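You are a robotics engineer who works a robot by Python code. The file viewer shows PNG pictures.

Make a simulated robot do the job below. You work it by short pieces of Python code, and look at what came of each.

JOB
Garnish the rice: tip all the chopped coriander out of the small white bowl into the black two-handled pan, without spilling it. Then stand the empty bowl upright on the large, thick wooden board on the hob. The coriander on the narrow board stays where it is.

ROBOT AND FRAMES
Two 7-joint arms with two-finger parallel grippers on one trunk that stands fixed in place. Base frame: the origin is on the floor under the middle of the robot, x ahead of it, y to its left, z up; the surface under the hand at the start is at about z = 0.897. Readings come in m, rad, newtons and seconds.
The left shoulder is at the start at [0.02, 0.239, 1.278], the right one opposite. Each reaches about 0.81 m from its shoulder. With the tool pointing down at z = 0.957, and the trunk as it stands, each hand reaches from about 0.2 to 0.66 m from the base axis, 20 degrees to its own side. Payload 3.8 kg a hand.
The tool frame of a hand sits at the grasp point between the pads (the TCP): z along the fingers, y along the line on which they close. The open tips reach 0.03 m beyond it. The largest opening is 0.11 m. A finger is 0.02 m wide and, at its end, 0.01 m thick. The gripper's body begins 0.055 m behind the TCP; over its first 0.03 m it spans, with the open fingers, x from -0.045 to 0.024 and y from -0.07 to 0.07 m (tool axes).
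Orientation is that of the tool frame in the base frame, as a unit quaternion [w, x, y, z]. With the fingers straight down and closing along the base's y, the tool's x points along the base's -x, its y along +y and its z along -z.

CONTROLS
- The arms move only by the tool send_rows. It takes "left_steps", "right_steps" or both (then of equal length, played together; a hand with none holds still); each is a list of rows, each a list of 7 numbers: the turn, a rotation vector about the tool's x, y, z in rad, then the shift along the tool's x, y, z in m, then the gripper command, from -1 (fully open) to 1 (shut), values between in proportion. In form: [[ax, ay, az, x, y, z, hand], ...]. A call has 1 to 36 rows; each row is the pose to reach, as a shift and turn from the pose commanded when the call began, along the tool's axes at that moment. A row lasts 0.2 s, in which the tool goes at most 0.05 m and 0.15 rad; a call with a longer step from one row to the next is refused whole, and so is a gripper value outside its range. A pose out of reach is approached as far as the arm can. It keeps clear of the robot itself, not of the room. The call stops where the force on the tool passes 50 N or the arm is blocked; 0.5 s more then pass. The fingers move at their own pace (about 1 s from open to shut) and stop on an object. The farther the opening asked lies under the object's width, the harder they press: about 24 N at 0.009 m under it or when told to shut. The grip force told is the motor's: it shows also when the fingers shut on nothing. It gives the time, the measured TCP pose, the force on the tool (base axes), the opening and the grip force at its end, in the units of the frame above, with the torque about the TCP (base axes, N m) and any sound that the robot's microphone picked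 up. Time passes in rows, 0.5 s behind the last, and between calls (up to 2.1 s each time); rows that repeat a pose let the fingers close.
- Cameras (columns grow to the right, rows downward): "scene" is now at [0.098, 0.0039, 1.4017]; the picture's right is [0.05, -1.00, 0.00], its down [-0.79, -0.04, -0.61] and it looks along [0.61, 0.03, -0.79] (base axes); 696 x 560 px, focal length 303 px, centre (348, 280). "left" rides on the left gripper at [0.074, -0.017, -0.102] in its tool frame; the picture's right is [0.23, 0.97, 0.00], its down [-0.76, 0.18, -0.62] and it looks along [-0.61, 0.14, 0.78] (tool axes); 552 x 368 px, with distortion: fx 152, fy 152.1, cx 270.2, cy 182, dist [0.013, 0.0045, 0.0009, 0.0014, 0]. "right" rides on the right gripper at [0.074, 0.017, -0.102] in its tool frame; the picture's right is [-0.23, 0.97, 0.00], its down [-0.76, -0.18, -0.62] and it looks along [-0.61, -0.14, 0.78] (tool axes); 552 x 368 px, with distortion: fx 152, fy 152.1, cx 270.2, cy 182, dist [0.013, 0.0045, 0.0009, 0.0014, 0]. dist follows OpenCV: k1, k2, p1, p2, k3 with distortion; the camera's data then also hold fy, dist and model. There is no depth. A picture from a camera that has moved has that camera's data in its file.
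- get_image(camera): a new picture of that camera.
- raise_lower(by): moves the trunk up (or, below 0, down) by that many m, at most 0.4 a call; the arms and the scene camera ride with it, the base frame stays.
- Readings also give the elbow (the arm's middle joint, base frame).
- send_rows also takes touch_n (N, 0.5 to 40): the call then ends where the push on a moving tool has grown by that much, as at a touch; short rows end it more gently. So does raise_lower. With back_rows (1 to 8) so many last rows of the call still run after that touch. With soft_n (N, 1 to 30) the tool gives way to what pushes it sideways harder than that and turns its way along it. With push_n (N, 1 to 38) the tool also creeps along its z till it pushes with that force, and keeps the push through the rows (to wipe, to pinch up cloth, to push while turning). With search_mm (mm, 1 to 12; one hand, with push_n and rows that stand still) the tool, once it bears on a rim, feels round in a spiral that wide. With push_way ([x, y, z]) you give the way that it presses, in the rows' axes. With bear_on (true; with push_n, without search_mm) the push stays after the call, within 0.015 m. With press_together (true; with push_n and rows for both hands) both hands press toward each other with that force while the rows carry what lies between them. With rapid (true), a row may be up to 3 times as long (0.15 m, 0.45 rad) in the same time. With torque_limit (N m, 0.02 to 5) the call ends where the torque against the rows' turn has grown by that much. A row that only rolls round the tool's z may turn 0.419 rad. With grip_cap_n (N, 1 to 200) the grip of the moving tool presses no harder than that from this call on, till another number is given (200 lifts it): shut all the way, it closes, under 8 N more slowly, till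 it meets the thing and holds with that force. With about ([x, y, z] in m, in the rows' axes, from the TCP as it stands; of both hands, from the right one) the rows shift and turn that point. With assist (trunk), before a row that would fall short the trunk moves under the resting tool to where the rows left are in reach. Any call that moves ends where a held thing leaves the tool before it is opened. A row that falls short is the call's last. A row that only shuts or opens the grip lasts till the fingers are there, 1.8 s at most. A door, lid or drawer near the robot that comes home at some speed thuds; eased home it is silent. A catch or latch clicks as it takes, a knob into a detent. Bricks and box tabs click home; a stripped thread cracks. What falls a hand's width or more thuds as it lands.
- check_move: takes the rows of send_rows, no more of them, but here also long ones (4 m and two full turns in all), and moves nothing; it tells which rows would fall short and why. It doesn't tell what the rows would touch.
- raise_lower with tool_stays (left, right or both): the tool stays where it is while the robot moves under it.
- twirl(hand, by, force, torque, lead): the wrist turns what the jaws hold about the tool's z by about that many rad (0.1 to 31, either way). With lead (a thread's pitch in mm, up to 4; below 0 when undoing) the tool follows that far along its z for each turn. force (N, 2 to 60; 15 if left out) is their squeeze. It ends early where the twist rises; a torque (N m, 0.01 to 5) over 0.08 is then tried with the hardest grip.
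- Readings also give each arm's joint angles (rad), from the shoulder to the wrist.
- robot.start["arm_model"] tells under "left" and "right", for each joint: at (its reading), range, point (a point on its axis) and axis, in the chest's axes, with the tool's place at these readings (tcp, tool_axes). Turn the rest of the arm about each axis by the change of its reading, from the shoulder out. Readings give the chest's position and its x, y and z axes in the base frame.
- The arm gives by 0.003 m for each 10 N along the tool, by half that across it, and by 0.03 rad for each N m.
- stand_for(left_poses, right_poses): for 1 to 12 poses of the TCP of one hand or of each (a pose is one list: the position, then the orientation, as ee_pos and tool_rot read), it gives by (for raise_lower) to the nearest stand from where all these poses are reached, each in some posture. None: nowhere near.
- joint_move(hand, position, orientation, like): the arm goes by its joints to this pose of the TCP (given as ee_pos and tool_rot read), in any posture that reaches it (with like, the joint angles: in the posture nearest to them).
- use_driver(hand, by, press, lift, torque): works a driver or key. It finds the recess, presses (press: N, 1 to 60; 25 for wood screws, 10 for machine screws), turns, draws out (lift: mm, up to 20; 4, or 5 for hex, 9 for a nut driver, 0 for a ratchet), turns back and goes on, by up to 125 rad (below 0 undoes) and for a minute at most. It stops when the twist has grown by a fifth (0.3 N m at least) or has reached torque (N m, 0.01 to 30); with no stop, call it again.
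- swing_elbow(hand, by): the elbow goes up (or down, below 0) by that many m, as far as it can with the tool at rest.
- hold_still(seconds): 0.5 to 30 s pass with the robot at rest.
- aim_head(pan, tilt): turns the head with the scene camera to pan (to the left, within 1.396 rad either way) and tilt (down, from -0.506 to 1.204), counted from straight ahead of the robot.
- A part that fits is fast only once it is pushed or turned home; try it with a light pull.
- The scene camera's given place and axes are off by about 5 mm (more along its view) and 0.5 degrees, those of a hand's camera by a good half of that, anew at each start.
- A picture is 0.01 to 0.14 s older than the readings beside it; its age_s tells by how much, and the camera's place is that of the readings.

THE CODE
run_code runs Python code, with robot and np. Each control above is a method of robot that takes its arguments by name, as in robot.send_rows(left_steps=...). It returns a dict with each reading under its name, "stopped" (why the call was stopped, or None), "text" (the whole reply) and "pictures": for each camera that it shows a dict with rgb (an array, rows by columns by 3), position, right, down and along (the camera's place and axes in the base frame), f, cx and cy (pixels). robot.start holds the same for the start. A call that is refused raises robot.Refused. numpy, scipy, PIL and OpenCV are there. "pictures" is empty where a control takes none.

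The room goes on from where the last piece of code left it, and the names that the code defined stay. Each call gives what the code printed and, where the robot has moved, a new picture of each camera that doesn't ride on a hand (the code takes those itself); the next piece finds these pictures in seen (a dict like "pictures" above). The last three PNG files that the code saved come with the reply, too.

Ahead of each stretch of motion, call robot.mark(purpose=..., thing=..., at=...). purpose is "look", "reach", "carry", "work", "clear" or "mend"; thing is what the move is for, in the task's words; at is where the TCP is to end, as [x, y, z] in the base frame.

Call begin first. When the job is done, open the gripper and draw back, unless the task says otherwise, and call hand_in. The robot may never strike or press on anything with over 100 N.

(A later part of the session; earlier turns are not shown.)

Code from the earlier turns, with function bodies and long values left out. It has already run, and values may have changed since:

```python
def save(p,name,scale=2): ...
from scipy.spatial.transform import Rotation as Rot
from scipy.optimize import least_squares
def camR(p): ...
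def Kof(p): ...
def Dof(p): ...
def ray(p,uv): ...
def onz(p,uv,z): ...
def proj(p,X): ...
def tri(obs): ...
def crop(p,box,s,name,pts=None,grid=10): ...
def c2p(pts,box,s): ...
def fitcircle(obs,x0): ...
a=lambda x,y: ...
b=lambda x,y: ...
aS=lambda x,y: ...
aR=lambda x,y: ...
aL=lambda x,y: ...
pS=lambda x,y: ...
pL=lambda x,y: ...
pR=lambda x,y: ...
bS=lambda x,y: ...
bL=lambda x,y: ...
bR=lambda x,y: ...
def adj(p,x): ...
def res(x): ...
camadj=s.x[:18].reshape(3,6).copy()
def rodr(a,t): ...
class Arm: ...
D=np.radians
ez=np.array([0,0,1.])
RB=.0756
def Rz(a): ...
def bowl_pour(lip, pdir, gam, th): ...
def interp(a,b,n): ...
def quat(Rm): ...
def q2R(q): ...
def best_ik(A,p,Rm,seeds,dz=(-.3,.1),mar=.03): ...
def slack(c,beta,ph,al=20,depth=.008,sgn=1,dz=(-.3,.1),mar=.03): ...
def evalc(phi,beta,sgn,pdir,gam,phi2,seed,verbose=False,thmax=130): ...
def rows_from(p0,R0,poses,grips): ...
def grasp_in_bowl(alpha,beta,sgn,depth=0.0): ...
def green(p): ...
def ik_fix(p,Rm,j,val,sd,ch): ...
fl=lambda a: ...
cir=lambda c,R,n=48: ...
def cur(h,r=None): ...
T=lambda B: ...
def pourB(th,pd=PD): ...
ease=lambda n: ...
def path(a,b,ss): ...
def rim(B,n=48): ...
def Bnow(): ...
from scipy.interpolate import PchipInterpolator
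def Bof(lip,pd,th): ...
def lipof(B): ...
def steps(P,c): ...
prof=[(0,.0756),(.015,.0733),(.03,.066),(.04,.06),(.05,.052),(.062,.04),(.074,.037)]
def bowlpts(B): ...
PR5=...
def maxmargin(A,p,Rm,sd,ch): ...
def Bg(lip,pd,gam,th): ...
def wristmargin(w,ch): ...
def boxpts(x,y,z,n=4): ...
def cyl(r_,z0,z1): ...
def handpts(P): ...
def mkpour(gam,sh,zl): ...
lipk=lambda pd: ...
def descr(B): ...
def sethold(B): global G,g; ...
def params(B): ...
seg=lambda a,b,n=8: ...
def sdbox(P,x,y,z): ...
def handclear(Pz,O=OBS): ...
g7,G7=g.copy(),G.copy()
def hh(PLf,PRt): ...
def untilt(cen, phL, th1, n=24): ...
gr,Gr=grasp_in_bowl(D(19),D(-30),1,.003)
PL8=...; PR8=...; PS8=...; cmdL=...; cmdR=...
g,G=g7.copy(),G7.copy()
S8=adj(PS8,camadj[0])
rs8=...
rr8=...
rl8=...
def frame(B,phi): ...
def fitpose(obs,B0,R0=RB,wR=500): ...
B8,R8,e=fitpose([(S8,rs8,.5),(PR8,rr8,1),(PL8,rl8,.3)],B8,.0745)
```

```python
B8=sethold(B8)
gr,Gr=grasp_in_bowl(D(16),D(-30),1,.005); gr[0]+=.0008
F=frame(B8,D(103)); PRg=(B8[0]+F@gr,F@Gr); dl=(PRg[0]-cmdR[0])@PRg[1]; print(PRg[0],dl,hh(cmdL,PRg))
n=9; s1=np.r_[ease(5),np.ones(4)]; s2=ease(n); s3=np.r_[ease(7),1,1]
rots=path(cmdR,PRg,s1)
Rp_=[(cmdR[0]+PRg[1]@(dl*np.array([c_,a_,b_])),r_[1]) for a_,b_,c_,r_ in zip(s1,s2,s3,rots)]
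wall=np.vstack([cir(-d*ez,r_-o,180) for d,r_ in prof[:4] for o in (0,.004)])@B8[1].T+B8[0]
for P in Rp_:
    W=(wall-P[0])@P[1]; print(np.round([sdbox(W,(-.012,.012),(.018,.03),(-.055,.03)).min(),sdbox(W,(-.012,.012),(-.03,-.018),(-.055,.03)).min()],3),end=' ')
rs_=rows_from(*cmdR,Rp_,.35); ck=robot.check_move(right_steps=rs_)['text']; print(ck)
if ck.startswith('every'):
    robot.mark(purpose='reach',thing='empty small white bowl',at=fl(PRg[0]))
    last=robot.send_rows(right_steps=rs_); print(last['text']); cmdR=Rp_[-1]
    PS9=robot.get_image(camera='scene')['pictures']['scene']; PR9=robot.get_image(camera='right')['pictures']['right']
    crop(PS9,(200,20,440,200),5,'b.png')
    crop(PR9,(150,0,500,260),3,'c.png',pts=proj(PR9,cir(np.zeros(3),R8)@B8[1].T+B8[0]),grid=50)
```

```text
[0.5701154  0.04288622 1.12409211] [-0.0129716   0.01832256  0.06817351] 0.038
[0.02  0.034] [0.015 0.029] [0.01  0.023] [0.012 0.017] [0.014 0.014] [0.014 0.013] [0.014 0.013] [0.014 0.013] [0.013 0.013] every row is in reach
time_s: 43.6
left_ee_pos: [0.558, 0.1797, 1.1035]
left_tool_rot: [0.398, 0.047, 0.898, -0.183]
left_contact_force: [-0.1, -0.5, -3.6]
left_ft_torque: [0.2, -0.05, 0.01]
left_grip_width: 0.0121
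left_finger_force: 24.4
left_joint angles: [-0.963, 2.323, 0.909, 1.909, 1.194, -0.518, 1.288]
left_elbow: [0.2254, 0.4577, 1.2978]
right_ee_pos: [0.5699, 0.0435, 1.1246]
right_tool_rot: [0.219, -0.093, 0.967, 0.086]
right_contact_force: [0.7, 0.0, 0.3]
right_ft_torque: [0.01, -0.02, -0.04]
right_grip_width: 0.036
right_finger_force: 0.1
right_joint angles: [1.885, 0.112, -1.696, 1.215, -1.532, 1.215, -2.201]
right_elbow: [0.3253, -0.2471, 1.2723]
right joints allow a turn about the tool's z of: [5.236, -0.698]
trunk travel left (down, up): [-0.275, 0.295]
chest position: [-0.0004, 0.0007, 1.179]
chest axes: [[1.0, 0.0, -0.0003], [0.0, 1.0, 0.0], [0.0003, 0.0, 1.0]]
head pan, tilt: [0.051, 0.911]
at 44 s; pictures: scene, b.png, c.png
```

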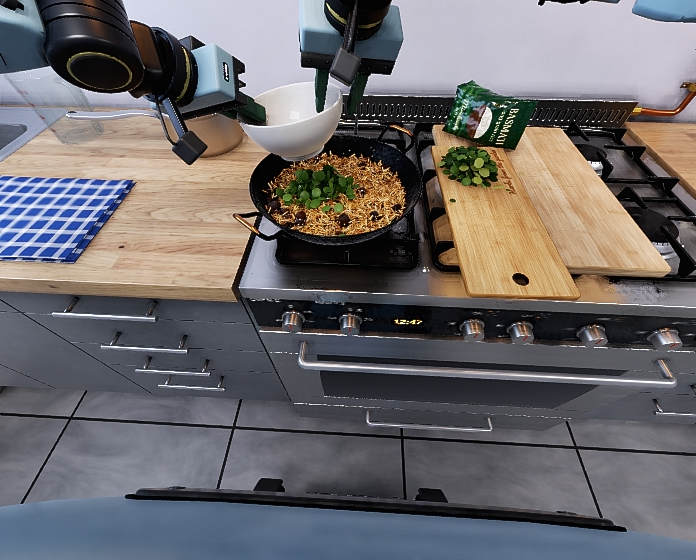

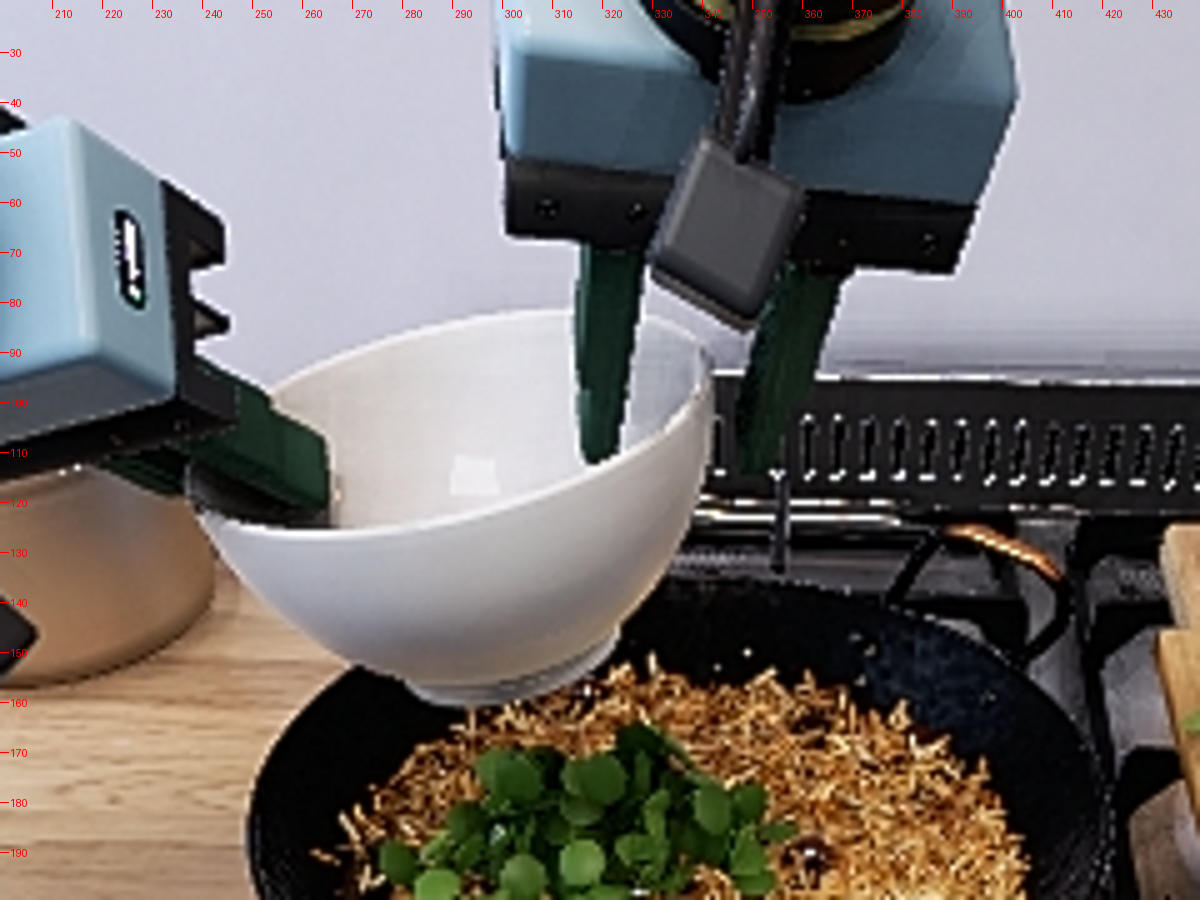

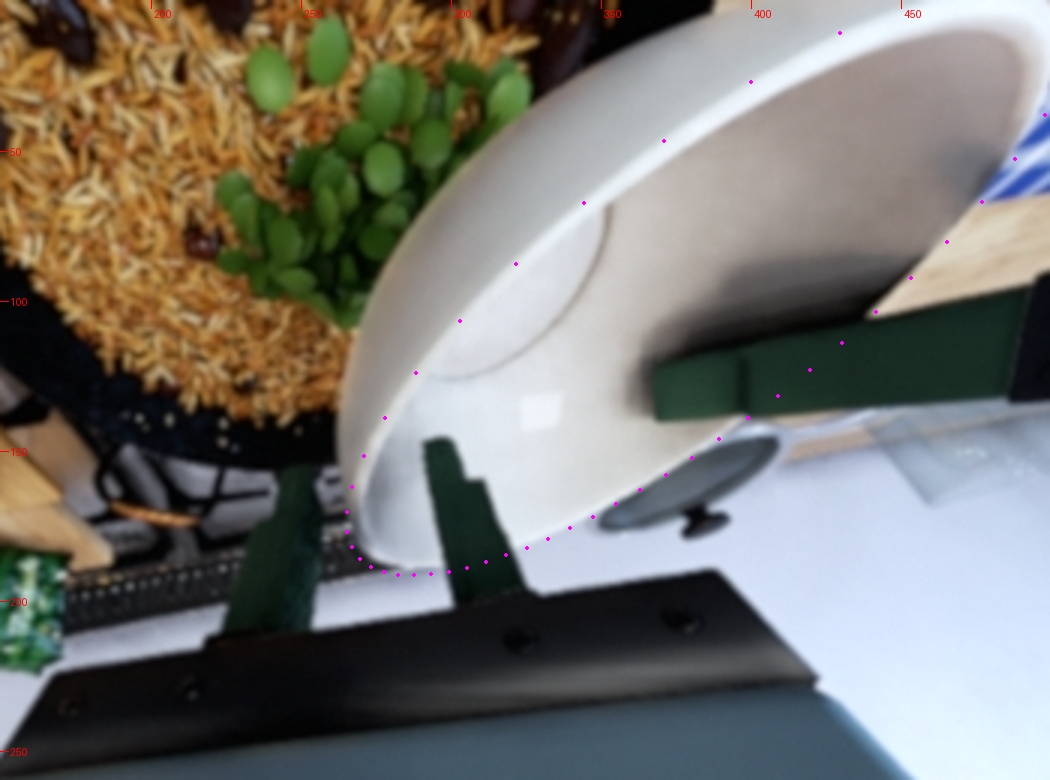

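```python
robot.mark(purpose='reach',thing='empty small white bowl',at=fl(cmdR[0]))
last=robot.send_rows(right_steps=[[0,0,0,0,0,0,1]]); print(last['text'])
PR10=robot.get_image(camera='right')['pictures']['right']
crop(PR10,(150,0,500,260),3,'c.png',pts=proj(PR10,cir(np.zeros(3),R8)@B8[1].T+B8[0]),grid=50)
```

```text
time_s: 44.4
left_ee_pos: [0.558, 0.1807, 1.1041]
left_tool_rot: [0.398, 0.049, 0.897, -0.185]
left_contact_force: [1.4, 2.8, -3.7]
left_mean force: [0.46, 0.7, -3.11]
left_ft_torque: [0.2, -0.02, -0.14]
left_grip_width: 0.0121
left_finger_force: 23.8
left_joint angles: [-0.963, 2.323, 0.908, 1.908, 1.203, -0.513, 1.278]
left_elbow: [0.2254, 0.4577, 1.2978]
right_ee_pos: [0.5703, 0.0423, 1.1242]
right_tool_rot: [0.218, -0.098, 0.967, 0.087]
right_contact_force: [-1.6, -1.4, 0.0]
right_mean force: [-0.5, -1.01, 0.22]
right_ft_torque: [-0.01, -0.05, 0.28]
right_grip_width: 0.0151
right_finger_force: 23.9
right_joint angles: [1.885, 0.117, -1.696, 1.218, -1.532, 1.213, -2.21]
right_elbow: [0.3314, -0.2473, 1.2747]
right joints allow a turn about the tool's z of: [5.236, -0.698]
trunk travel left (down, up): [-0.275, 0.295]
chest position: [-0.0005, 0.0007, 1.179]
chest axes: [[1.0, 0.0, -0.0002], [0.0, 1.0, 0.0], [0.0002, 0.0, 1.0]]
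head pan, tilt: [0.051, 0.911]
at 44 s; pictures: scene, c.png
```

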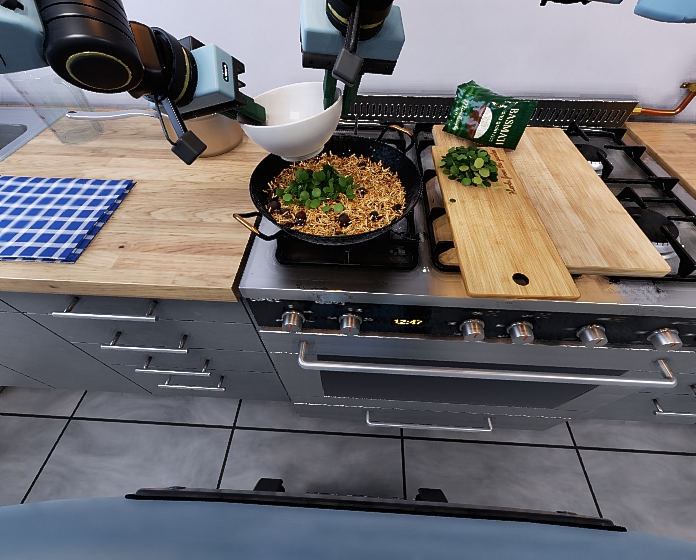

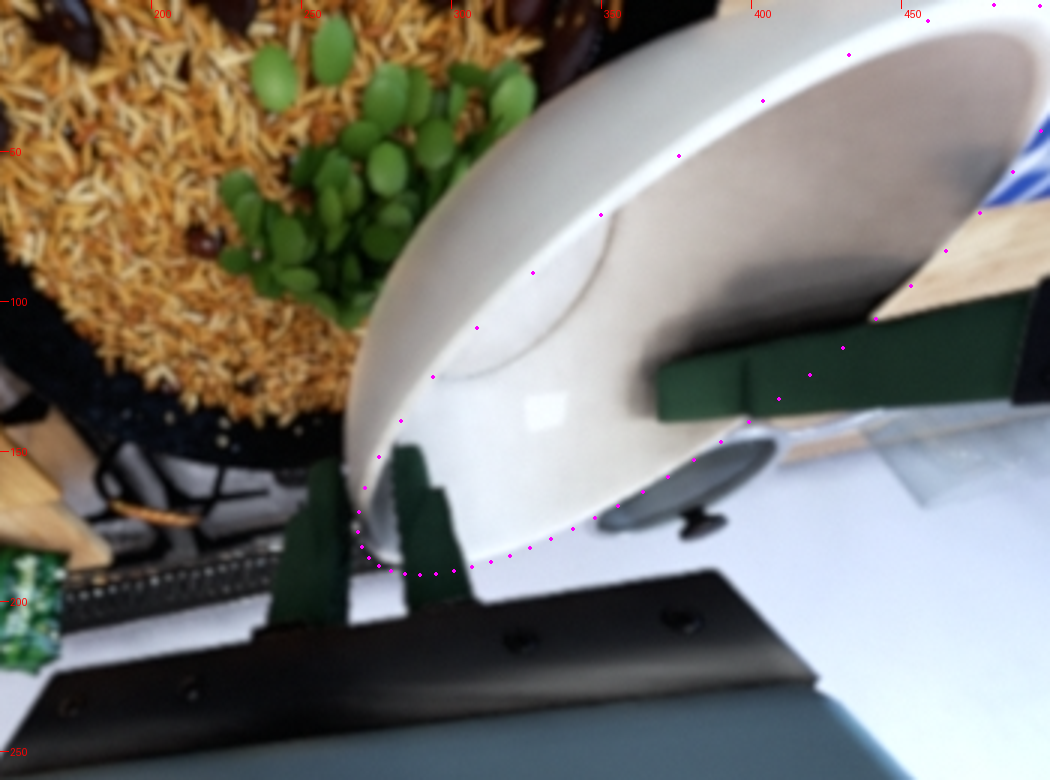

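```python
zt=cmdL[1][:,2]; p_a=cmdL[0]-.06*zt+.012*ez; p_b=np.array([.47,.29,1.22])
k=np.array([[-1,*cmdL[0]],[0,*cmdL[0]],[4,*p_a],[9,*p_b],[10,*p_b]]); f=PchipInterpolator(k[:,0],k[:,1:])
Lp=[cmdL]*2+[(p,cmdL[1]) for p in f(np.arange(1,10))]
ls=rows_from(*cmdL,Lp,.25); print(steps(Lp,cmdL).max(0),min(hh(P,cmdR) for P in Lp)); ck=robot.check_move(left_steps=ls)['text']; print(ck)
if ck.startswith('every'):
    robot.mark(purpose='clear',thing='empty small white bowl, now in the right hand',at=fl(p_b))
    last=robot.send_rows(left_steps=ls); print(last['text']); cmdL=Lp[-1]
    PS11=robot.get_image(camera='scene')['pictures']['scene']; PR11=robot.get_image(camera='right')['pictures']['right']; PL11=robot.get_image(camera='left')['pictures']['left']
    crop(PS11,(225,60,375,180),7,'a.png')
    crop(PR11,(230,0,552,220),3,'b.png',pts=proj(PR11,cir(np.zeros(3),R8)@B8[1].T+B8[0]),grid=50)
    crop(PL11,(0,0,552,368),2,'c.png',grid=50)
```

```text
[0.03159455 0.        ] 0.038
every row is in reach
time_s: 47.4
left_ee_pos: [0.4707, 0.2898, 1.2206]
left_tool_rot: [0.397, 0.048, 0.898, -0.185]
left_contact_force: [0.4, -0.4, 0.1]
left_ft_torque: [-0.02, 0.01, -0.01]
left_grip_width: 0.0413
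left_finger_force: 0.1
left_joint angles: [-0.531, 1.911, 0.892, 2.042, 1.735, -0.845, 0.702]
left_elbow: [0.1022, 0.536, 1.2811]
right_ee_pos: [0.5701, 0.0428, 1.1232]
right_tool_rot: [0.219, -0.094, 0.968, 0.081]
right_contact_force: [-0.4, -0.5, 0.6]
right_ft_torque: [-0.18, -0.04, 0.01]
right_grip_width: 0.0132
right_finger_force: 24.0
right_joint angles: [1.887, 0.106, -1.7, 1.206, -1.532, 1.222, -2.203]
right_elbow: [0.3299, -0.2429, 1.275]
left joints allow a turn about the tool's z of: [3.665, -2.269]
trunk travel left (down, up): [-0.275, 0.295]
chest position: [-0.0005, 0.0008, 1.179]
chest axes: [[1.0, 0.0, -0.0002], [0.0, 1.0, -0.0001], [0.0002, 0.0001, 1.0]]
head pan, tilt: [0.051, 0.911]
at 47 s; pictures: scene, a.png, b.png, c.png
```

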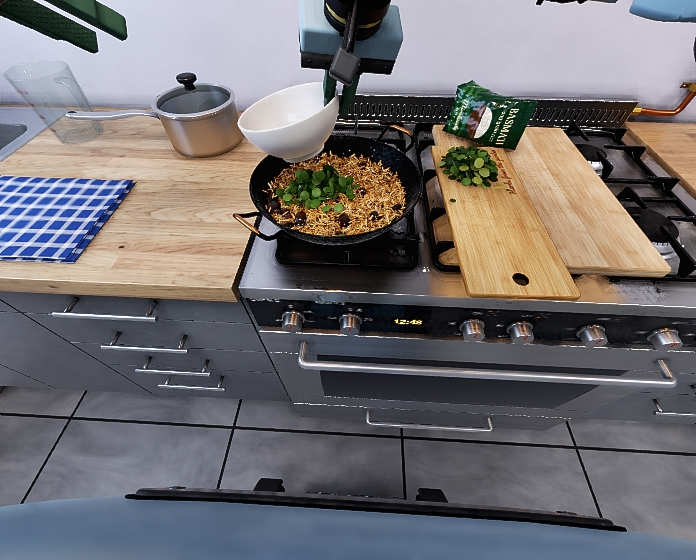

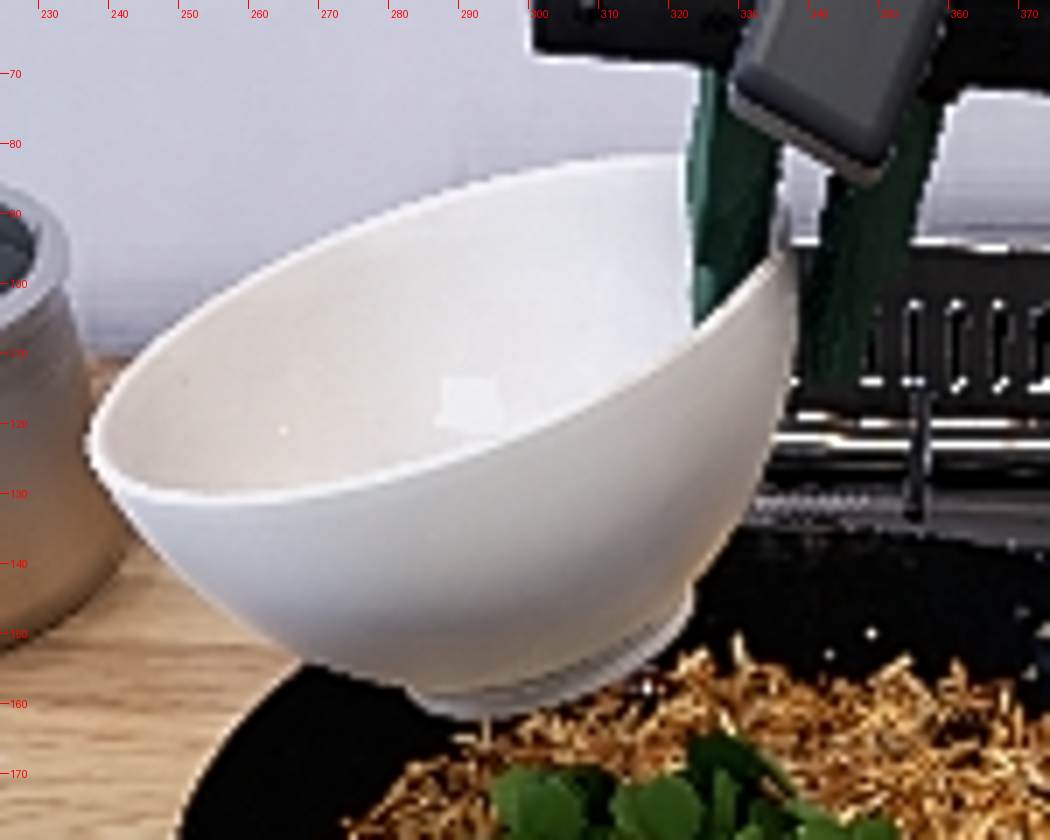

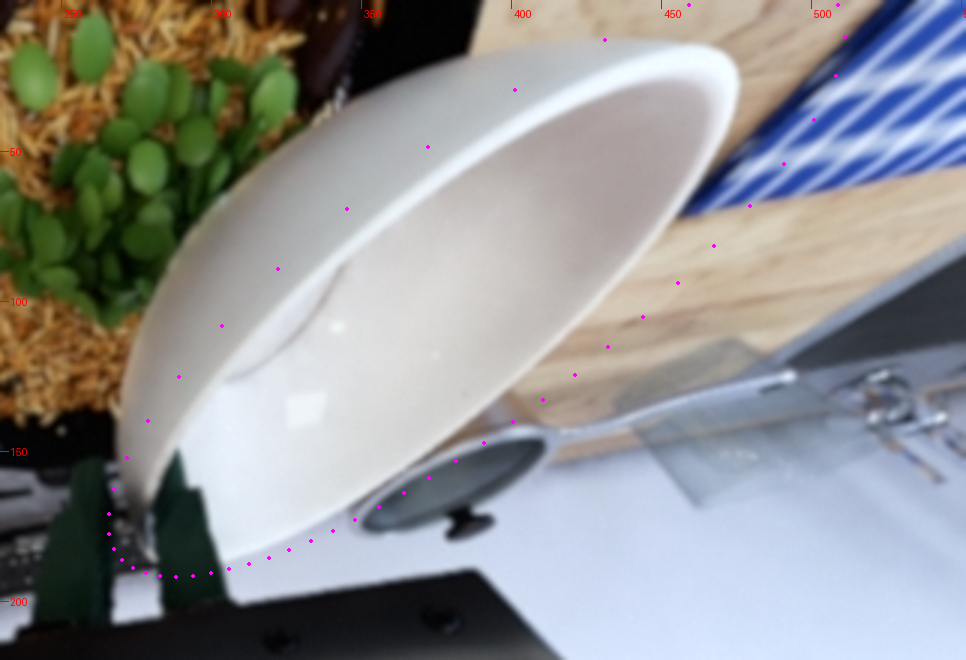

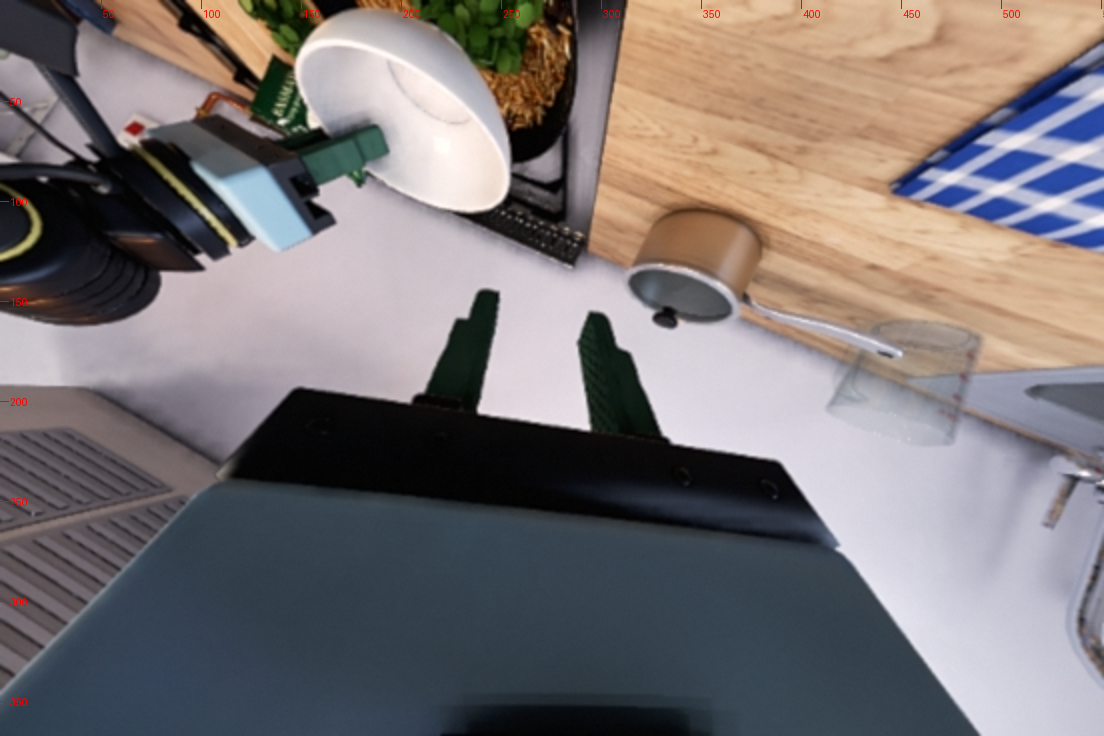

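```python
S11=adj(PS11,camadj[0])
rs11=c2p([(88,440),(115,380),(200,305),(320,240),(450,190),(570,160),(670,153),(785,245),(720,320),(600,395),(470,455),(340,490),(220,502),(130,488)],(225,60),7)
rr11=c2p([(690,47),(728,62),(738,100),(720,160),(680,220),(590,315),(480,408),(360,495),(250,555),(170,455),(230,365),(330,260),(430,175),(540,103),(630,60)],(230,0),3)
rl11=c2p([(296,70),(305,50),(340,40),(390,48),(440,73),(480,110),(505,150),(511,180),(500,204),(470,212),(430,206),(385,184),(312,110)],(0,0),2)
for obs in ([(S11,rs11,.5),(PR11,rr11,.7),(PL11,rl11,.7)],[(PR11,rr11,1)],[(S11,rs11,.5),(PL11,rl11,.7)]):
    Bx,Rx,e=fitpose(obs,B8,.0747); print(descr(Bx),round(Rx,4),np.abs(e).mean().round(2))
B11,R11,e=fitpose([(S11,rs11,.5),(PR11,rr11,.7),(PL11,rl11,.7)],B8,.0747)
crop(PL11,(130,0,280,120),7,'c.png',pts=proj(PL11,cir(np.zeros(3),R11)@B11[1].T+B11[0]))
# foot depth from the scene picture
foot=c2p([(410,695),(450,715),(500,718),(570,700),(640,660),(685,622)],(225,60),7)
for d in (.064,.068,.072,.076):
    n=B11[1][:,2]; c_=B11[0]-d*n; rr_=[]
    for uv in foot:
        dd=ray(S11,uv); X=S11['position']+dd*((c_-S11['position'])@n)/(dd@n); rr_.append(np.linalg.norm(X-c_))
    print(d,np.round(rr_,4))
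# board corners again, from the parked right camera and the lower scene camera
crop(PR5,(240,20,370,190),6,'b.png',pts=proj(PR5,np.array([[.414,-.458,.953],[.845,-.458,.953],[.412,-.294,.962],[.53,-.378,.953]])))
```

```text
{'c': array([0.5611, 0.1191, 1.1089]), 'tilt': 14.1, 'az': 83.7, 'lip': array([0.5695, 0.1919, 1.0904])} 0.0748 0.98
{'c': array([0.5628, 0.1247, 1.1056]), 'tilt': 12.7, 'az': 86.2, 'lip': array([0.5674, 0.1983, 1.0889])} 0.0747 0.68
{'c': array([0.5578, 0.1183, 1.1086]), 'tilt': 14.5, 'az': 86.1, 'lip': array([0.5623, 0.1914, 1.0897])} 0.0757 0.39
0.064 [0.0385 0.0436 0.0474 0.0482 0.0453 0.0435]
0.068 [0.0356 0.0374 0.0395 0.0397 0.0375 0.0377]
0.072 [0.0349 0.0323 0.032  0.0311 0.0301 0.0332]
0.076 [0.0366 0.029  0.0253 0.0226 0.0237 0.0307]
at 47 s; pictures: c.png, b.png
```

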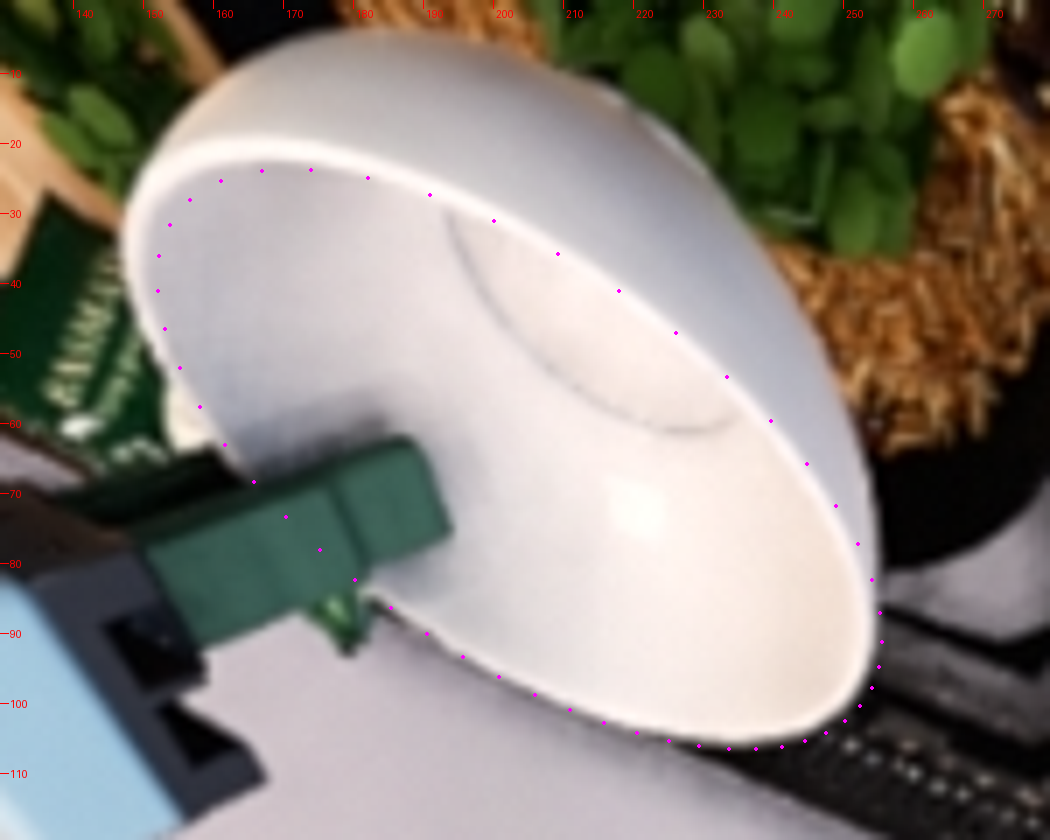

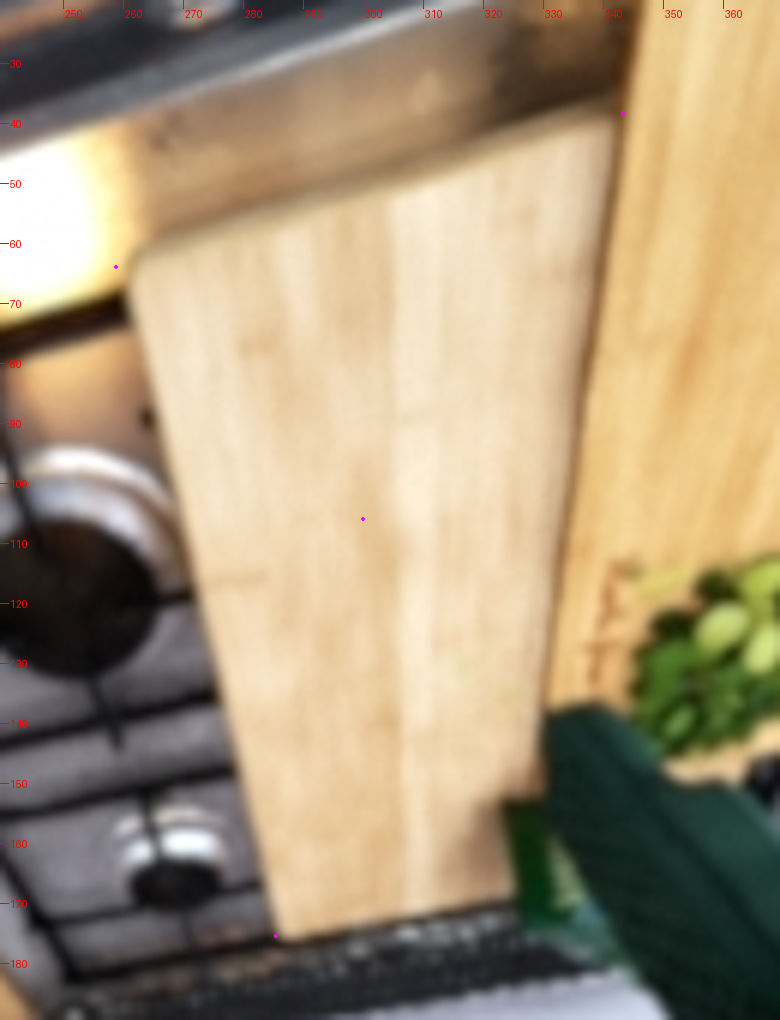

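```python
HB=.070; prof[-1]=(.070,.035)
B11=(np.array([.560,.1195,1.1085]),B11[1])
pr_,Rr_=cur('right'); F=frame(B11,D(98)); gR=F.T@(pr_-B11[0]); GR=F.T@Rr_; print(gR)
TR=lambda B:(B[0]+B[1]@gR,B[1]@GR)
Bs0=(cmdR[0]-cmdR[1]@GR.T@gR,cmdR[1]@GR.T)
Bh=(np.array([.535,-.373,.953+HB+.022]),Rz(D(88)))
n=20; ss=ease(n); P_=path(Bs0,Bh,ss); rots=path(Bs0,Bh,np.r_[ease(15),np.ones(5)])
zz=np.interp(np.arange(1,n+1),[0,11,n],[0,0,1]); zz=zz*zz*(3-2*zz)
Bs=[(np.r_[p[0][:2],Bs0[0][2]+(Bh[0][2]-Bs0[0][2])*z_],r_[1]) for p,r_,z_ in zip(P_,rots,zz)]
Rp_=[TR(b) for b in Bs]; print(steps(Rp_,cmdR).max(0)); print([(round(float(b[0][1]),2),round(float(bowlpts(b)[:,2].min()),3)) for b in Bs])
rs_=rows_from(*cmdR,Rp_,1); ck=robot.check_move(right_steps=rs_)['text']; print(ck)
def BnowR():
    p,Rm=cur('right'); Rb=Rm@GR.T; return p-Rb@gR,Rb
if ck.startswith('every'):
    robot.mark(purpose='carry',thing='empty small white bowl to the large, thick wooden board',at=fl(Rp_[-1][0]))
    last=robot.send_rows(right_steps=rs_); print(last['text']); cmdR=Rp_[-1]
    PS12=robot.get_image(camera='scene')['pictures']['scene']; PR12=robot.get_image(camera='right')['pictures']['right']
    S12=adj(PS12,camadj[0]); Bn=BnowR()
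    crop(PS12,(500,90,696,290),5,'a.png',pts=np.vstack([proj(S12,rim(Bn)),proj(S12,cir(np.r_[Bn[0][:2],.953],.035,16))]))
    crop(PR12,(0,0,552,368),2,'b.png',pts=proj(PR12,rim(Bn)),grid=50)
```

```text
[-0.07862421  0.00158301 -0.00408877]
[0.03704222 0.0297065 ]
[(0.12, 1.034), (0.11, 1.034), (0.09, 1.034), (0.07, 1.035), (0.04, 1.035), (0.01, 1.036), (-0.02, 1.036), (-0.05, 1.037), (-0.09, 1.038), (-0.13, 1.038), (-0.16, 1.039), (-0.2, 1.037), (-0.23, 1.032), (-0.27, 1.023), (-0.3, 1.013), (-0.32, 1.002), (-0.34, 0.992), (-0.36, 0.983), (-0.37, 0.977), (-0.37, 0.975)]
every row is in reach
time_s: 52.5
left_ee_pos: [0.4712, 0.2895, 1.2203]
left_tool_rot: [0.397, 0.048, 0.898, -0.185]
left_contact_force: [0.4, 0.0, -0.8]
left_ft_torque: [-0.01, 0.04, 0.01]
left_grip_width: 0.0413
left_finger_force: 0.0
left_joint angles: [-0.532, 1.913, 0.892, 2.04, 1.733, -0.843, 0.703]
left_elbow: [0.1032, 0.5362, 1.2781]
right_ee_pos: [0.5294, -0.451, 1.0424]
right_tool_rot: [0.258, 0.018, 0.951, 0.17]
right_contact_force: [0.5, -0.3, 0.6]
right_ft_torque: [-0.24, 0.01, 0.03]
right_grip_width: 0.0132
right_finger_force: 24.5
right_joint angles: [1.693, 1.286, -1.677, 1.485, -1.285, 1.004, -2.981]
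right_elbow: [0.1396, -0.5398, 1.1878]
right joints allow a turn about the tool's z of: [6.109, 0.0]
trunk travel left (down, up): [-0.275, 0.295]
chest position: [-0.0006, 0.0006, 1.1794]
chest axes: [[1.0, 0.0, -0.0001], [0.0, 1.0, 0.0001], [0.0001, -0.0001, 1.0]]
head pan, tilt: [0.051, 0.911]
at 52 s; pictures: scene, a.png, b.png
```

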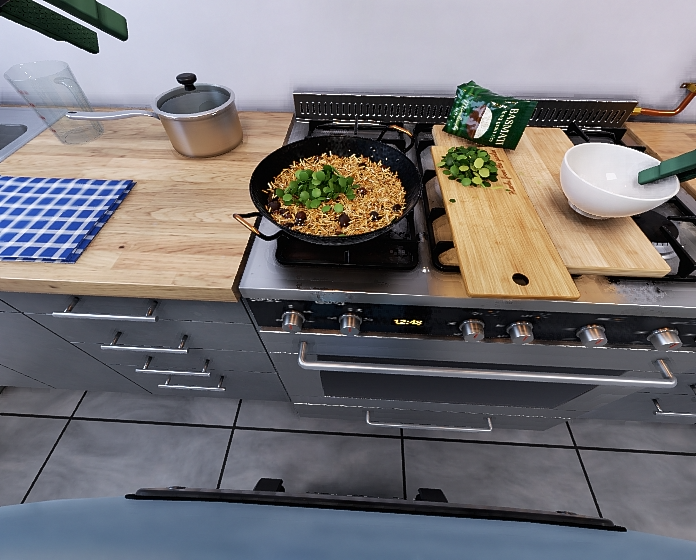

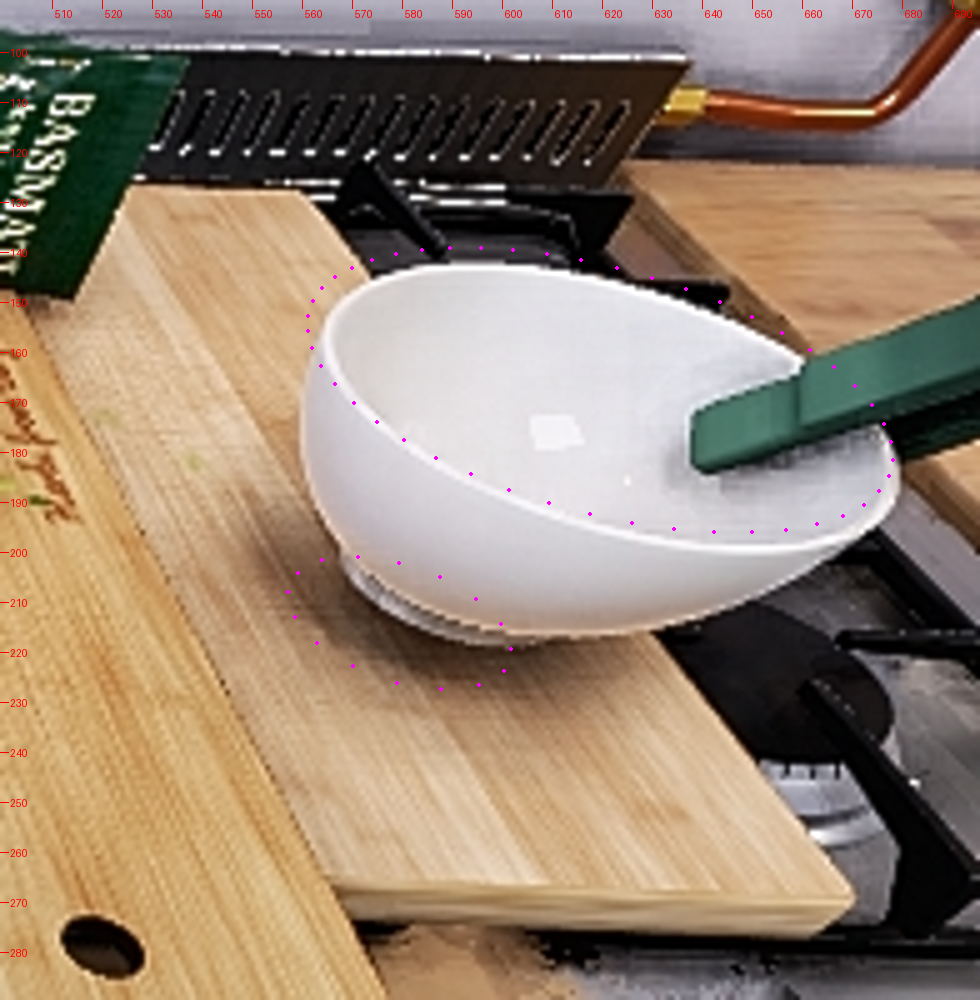

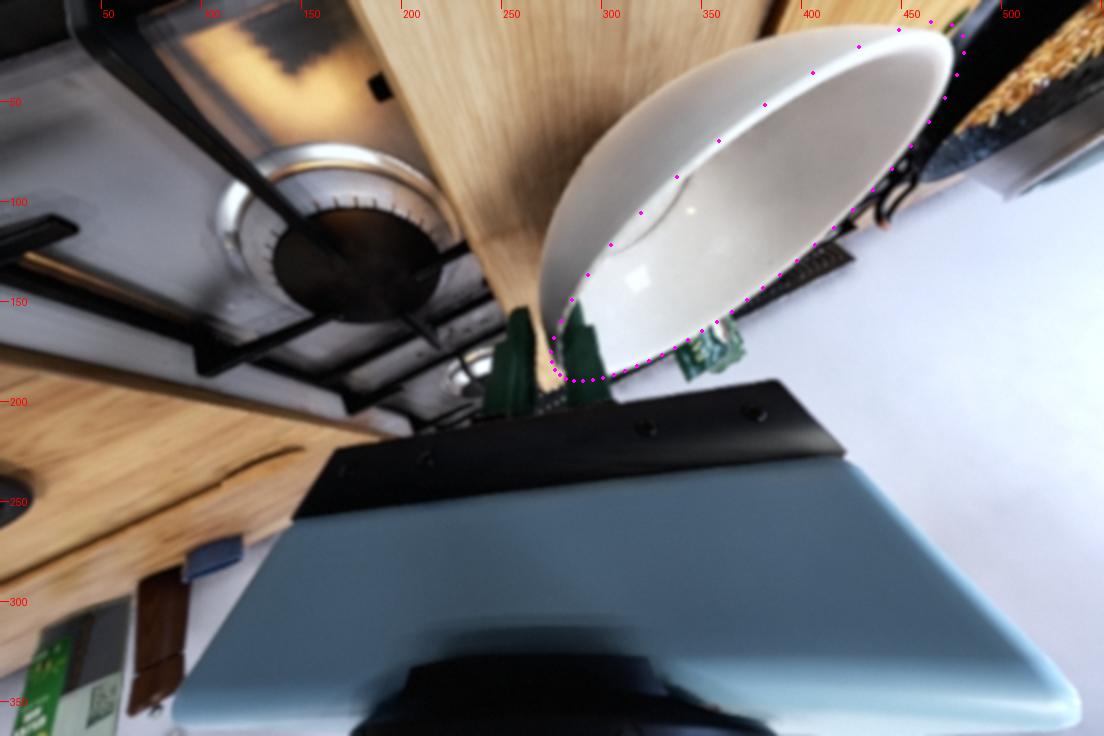

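```python
dz=np.r_[.004,.009,.014,.017,.020,.0225,.025,.0275,.030,.032]
Rp_=[(cmdR[0]-d*ez,cmdR[1]) for d in dz]
rs_=rows_from(*cmdR,Rp_,1); ck=robot.check_move(right_steps=rs_)['text']; print(ck)
if ck.startswith('every'):
    robot.mark(purpose='carry',thing='empty small white bowl onto the large, thick wooden board',at=fl(cmdR[0]-.021*ez))
    last=robot.send_rows(right_steps=rs_,touch_n=2.5); print(last['stopped']); print(last['text'])
    PS13=robot.get_image(camera='scene')['pictures']['scene']; PR13=robot.get_image(camera='right')['pictures']['right']
    S13=adj(PS13,camadj[0]); Bn=BnowR()
    crop(PS13,(500,90,696,290),5,'a.png',pts=np.vstack([proj(S13,rim(Bn)),proj(S13,cir(np.r_[Bn[0][:2],.953],.035,16))]))
    crop(PR13,(0,0,552,368),2,'b.png',pts=proj(PR13,rim(Bn)),grid=50)
```

```text
every row is in reach
stopped in row 8 (right hand): the force on the tool changed by as much as was asked; the commanded pose now lies on the row's line, as far along as the tool got
time_s: 54.6
left_ee_pos: [0.471, 0.2896, 1.2203]
left_tool_rot: [0.397, 0.048, 0.898, -0.185]
left_contact_force: [0.0, 0.5, -0.1]
left_ft_torque: [0.0, 0.04, 0.04]
left_grip_width: 0.0413
left_finger_force: 0.0
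left_joint angles: [-0.532, 1.913, 0.892, 2.04, 1.733, -0.843, 0.703]
left_elbow: [0.1032, 0.5362, 1.2781]
right_ee_pos: [0.5309, -0.4525, 1.0202]
right_tool_rot: [0.258, 0.018, 0.951, 0.172]
right_contact_force: [0.3, -0.2, 0.5]
right_ft_torque: [-0.1, 0.0, -0.02]
right_grip_width: 0.0132
right_finger_force: 23.8
right_joint angles: [1.644, 1.288, -1.681, 1.482, -1.276, 0.953, -3.004]
right_elbow: [0.1385, -0.5383, 1.1848]
right joints allow a turn about the tool's z of: [6.109, 0.0]
trunk travel left (down, up): [-0.276, 0.294]
chest position: [-0.0007, 0.0007, 1.1794]
chest axes: [[1.0, 0.0, 0.0], [0.0, 1.0, 0.0], [0.0, 0.0, 1.0]]
head pan, tilt: [0.051, 0.911]
stopped in row 8 (right hand): the force on the tool changed by as much as was asked; the commanded pose now lies on the row's line, as far along as the tool got
at 55 s; pictures: scene, a.png, b.png
```

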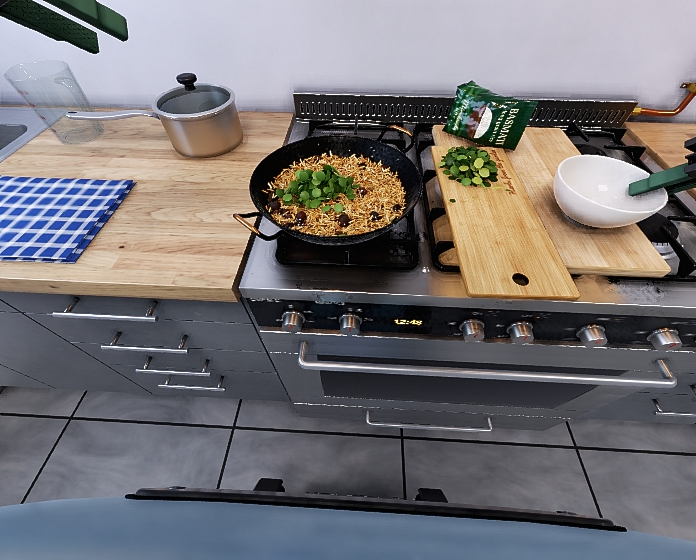

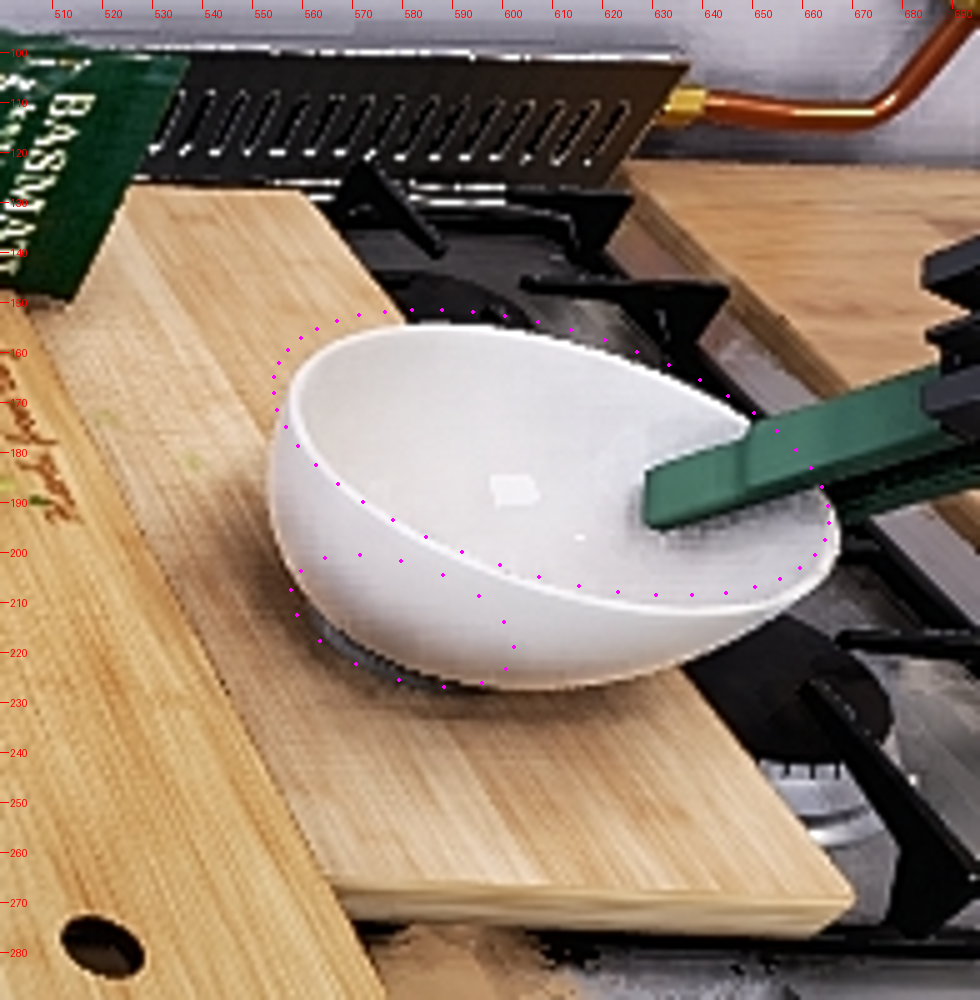

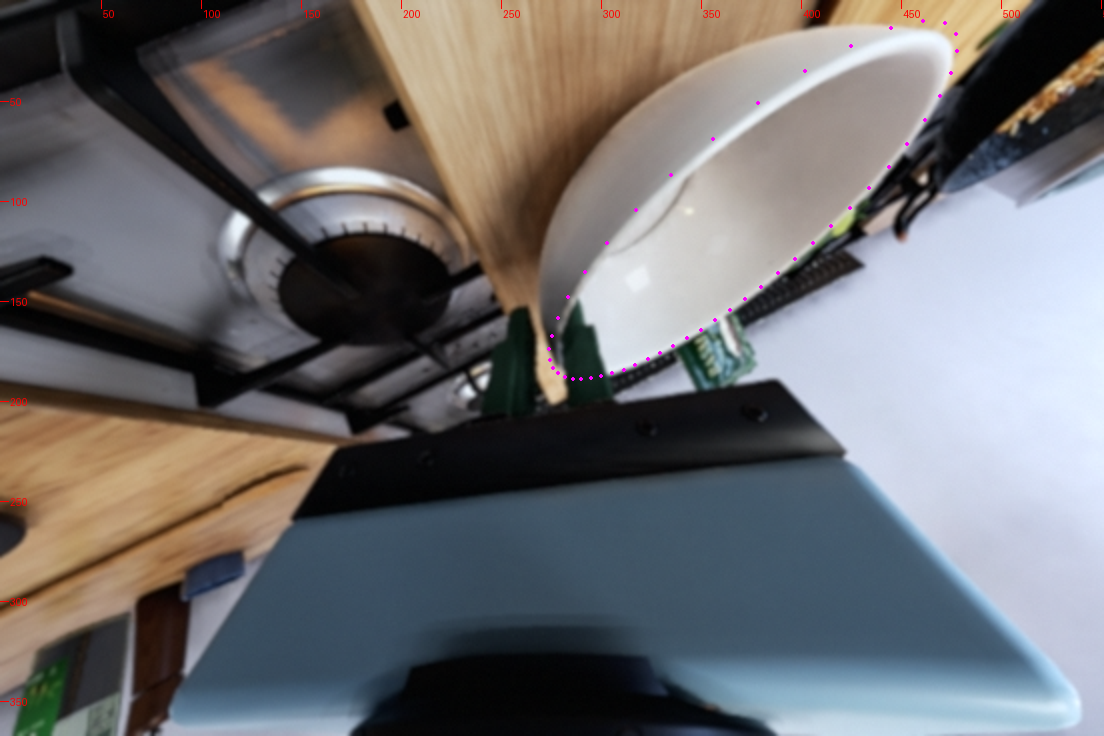

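```python
cmdR=(cur('right')[0],cmdR[1]); zt=cmdR[1][:,2]; p_a=cmdR[0]-.06*zt; p_b=cmdR[0]-.15*zt+np.array([0,.01,.03])
k=np.array([[-1,*cmdR[0]],[0,*cmdR[0]],[4,*p_a],[9,*p_b],[10,*p_b]]); f=PchipInterpolator(k[:,0],k[:,1:])
yaw=np.r_[np.zeros(4),ease(5)]*D(-10)
Rp_=[cmdR]*3+[(p,Rz(a)@cmdR[1]) for p,a in zip(f(np.arange(1,10)),yaw)]
gs=[.25]*7+[0,-.4,-.8,-1,-1]
rs_=rows_from(*cmdR,Rp_,gs); print(steps(Rp_,cmdR).max(0),p_b); ck=robot.check_move(right_steps=rs_)['text']; print(ck)
if ck.startswith('every'):
    robot.mark(purpose='clear',thing='empty small white bowl on the large, thick wooden board',at=fl(p_b))
    last=robot.send_rows(right_steps=rs_,left_steps=[[0,0,0,0,0,0,float(v)] for v in np.interp(np.arange(12),[5,10],[.25,-1])]); print(last['text']); cmdR=Rp_[-1]
    PS14=robot.get_image(camera='scene')['pictures']['scene']; PR14=robot.get_image(camera='right')['pictures']['right']; PL14=robot.get_image(camera='left')['pictures']['left']
    crop(PS14,(200,70,696,330),3,'a.png',grid=50)
    crop(PR14,(0,0,552,368),2,'b.png',grid=50)
    crop(PL14,(0,0,552,368),2,'c.png',grid=50)
```

```text
[0.02953427 0.05166175] [ 0.45618154 -0.4908073   1.17096239]
every row is in reach
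time_s: 58.4
left_ee_pos: [0.4711, 0.2896, 1.2203]
left_tool_rot: [0.397, 0.049, 0.897, -0.186]
left_contact_force: [0.6, 0.7, 0.1]
left_ft_torque: [0.01, -0.03, 0.0]
left_grip_width: 0.1103
left_finger_force: 0.1
left_joint angles: [-0.532, 1.911, 0.892, 2.04, 1.733, -0.843, 0.703]
left_elbow: [0.1032, 0.5362, 1.2781]
right_ee_pos: [0.4565, -0.4891, 1.1695]
right_tool_rot: [0.274, 0.102, 0.944, 0.151]
right_contact_force: [0.0, 0.2, 0.7]
right_ft_torque: [0.02, 0.01, -0.01]
right_grip_width: 0.11
right_finger_force: 0.1
right_joint angles: [1.88, 1.463, -1.461, 1.641, -1.382, 1.361, -2.719]
right_elbow: [0.0812, -0.5558, 1.2029]
left joints allow a turn about the tool's z of: [3.665, -2.269]
right joints allow a turn about the tool's z of: [5.585, -0.175]
trunk travel left (down, up): [-0.276, 0.294]
chest position: [-0.0006, 0.0007, 1.1794]
chest axes: [[1.0, 0.0, -0.0001], [0.0, 1.0, 0.0], [0.0001, 0.0, 1.0]]
head pan, tilt: [0.051, 0.911]
at 58 s; pictures: scene, a.png, b.png, c.png
```

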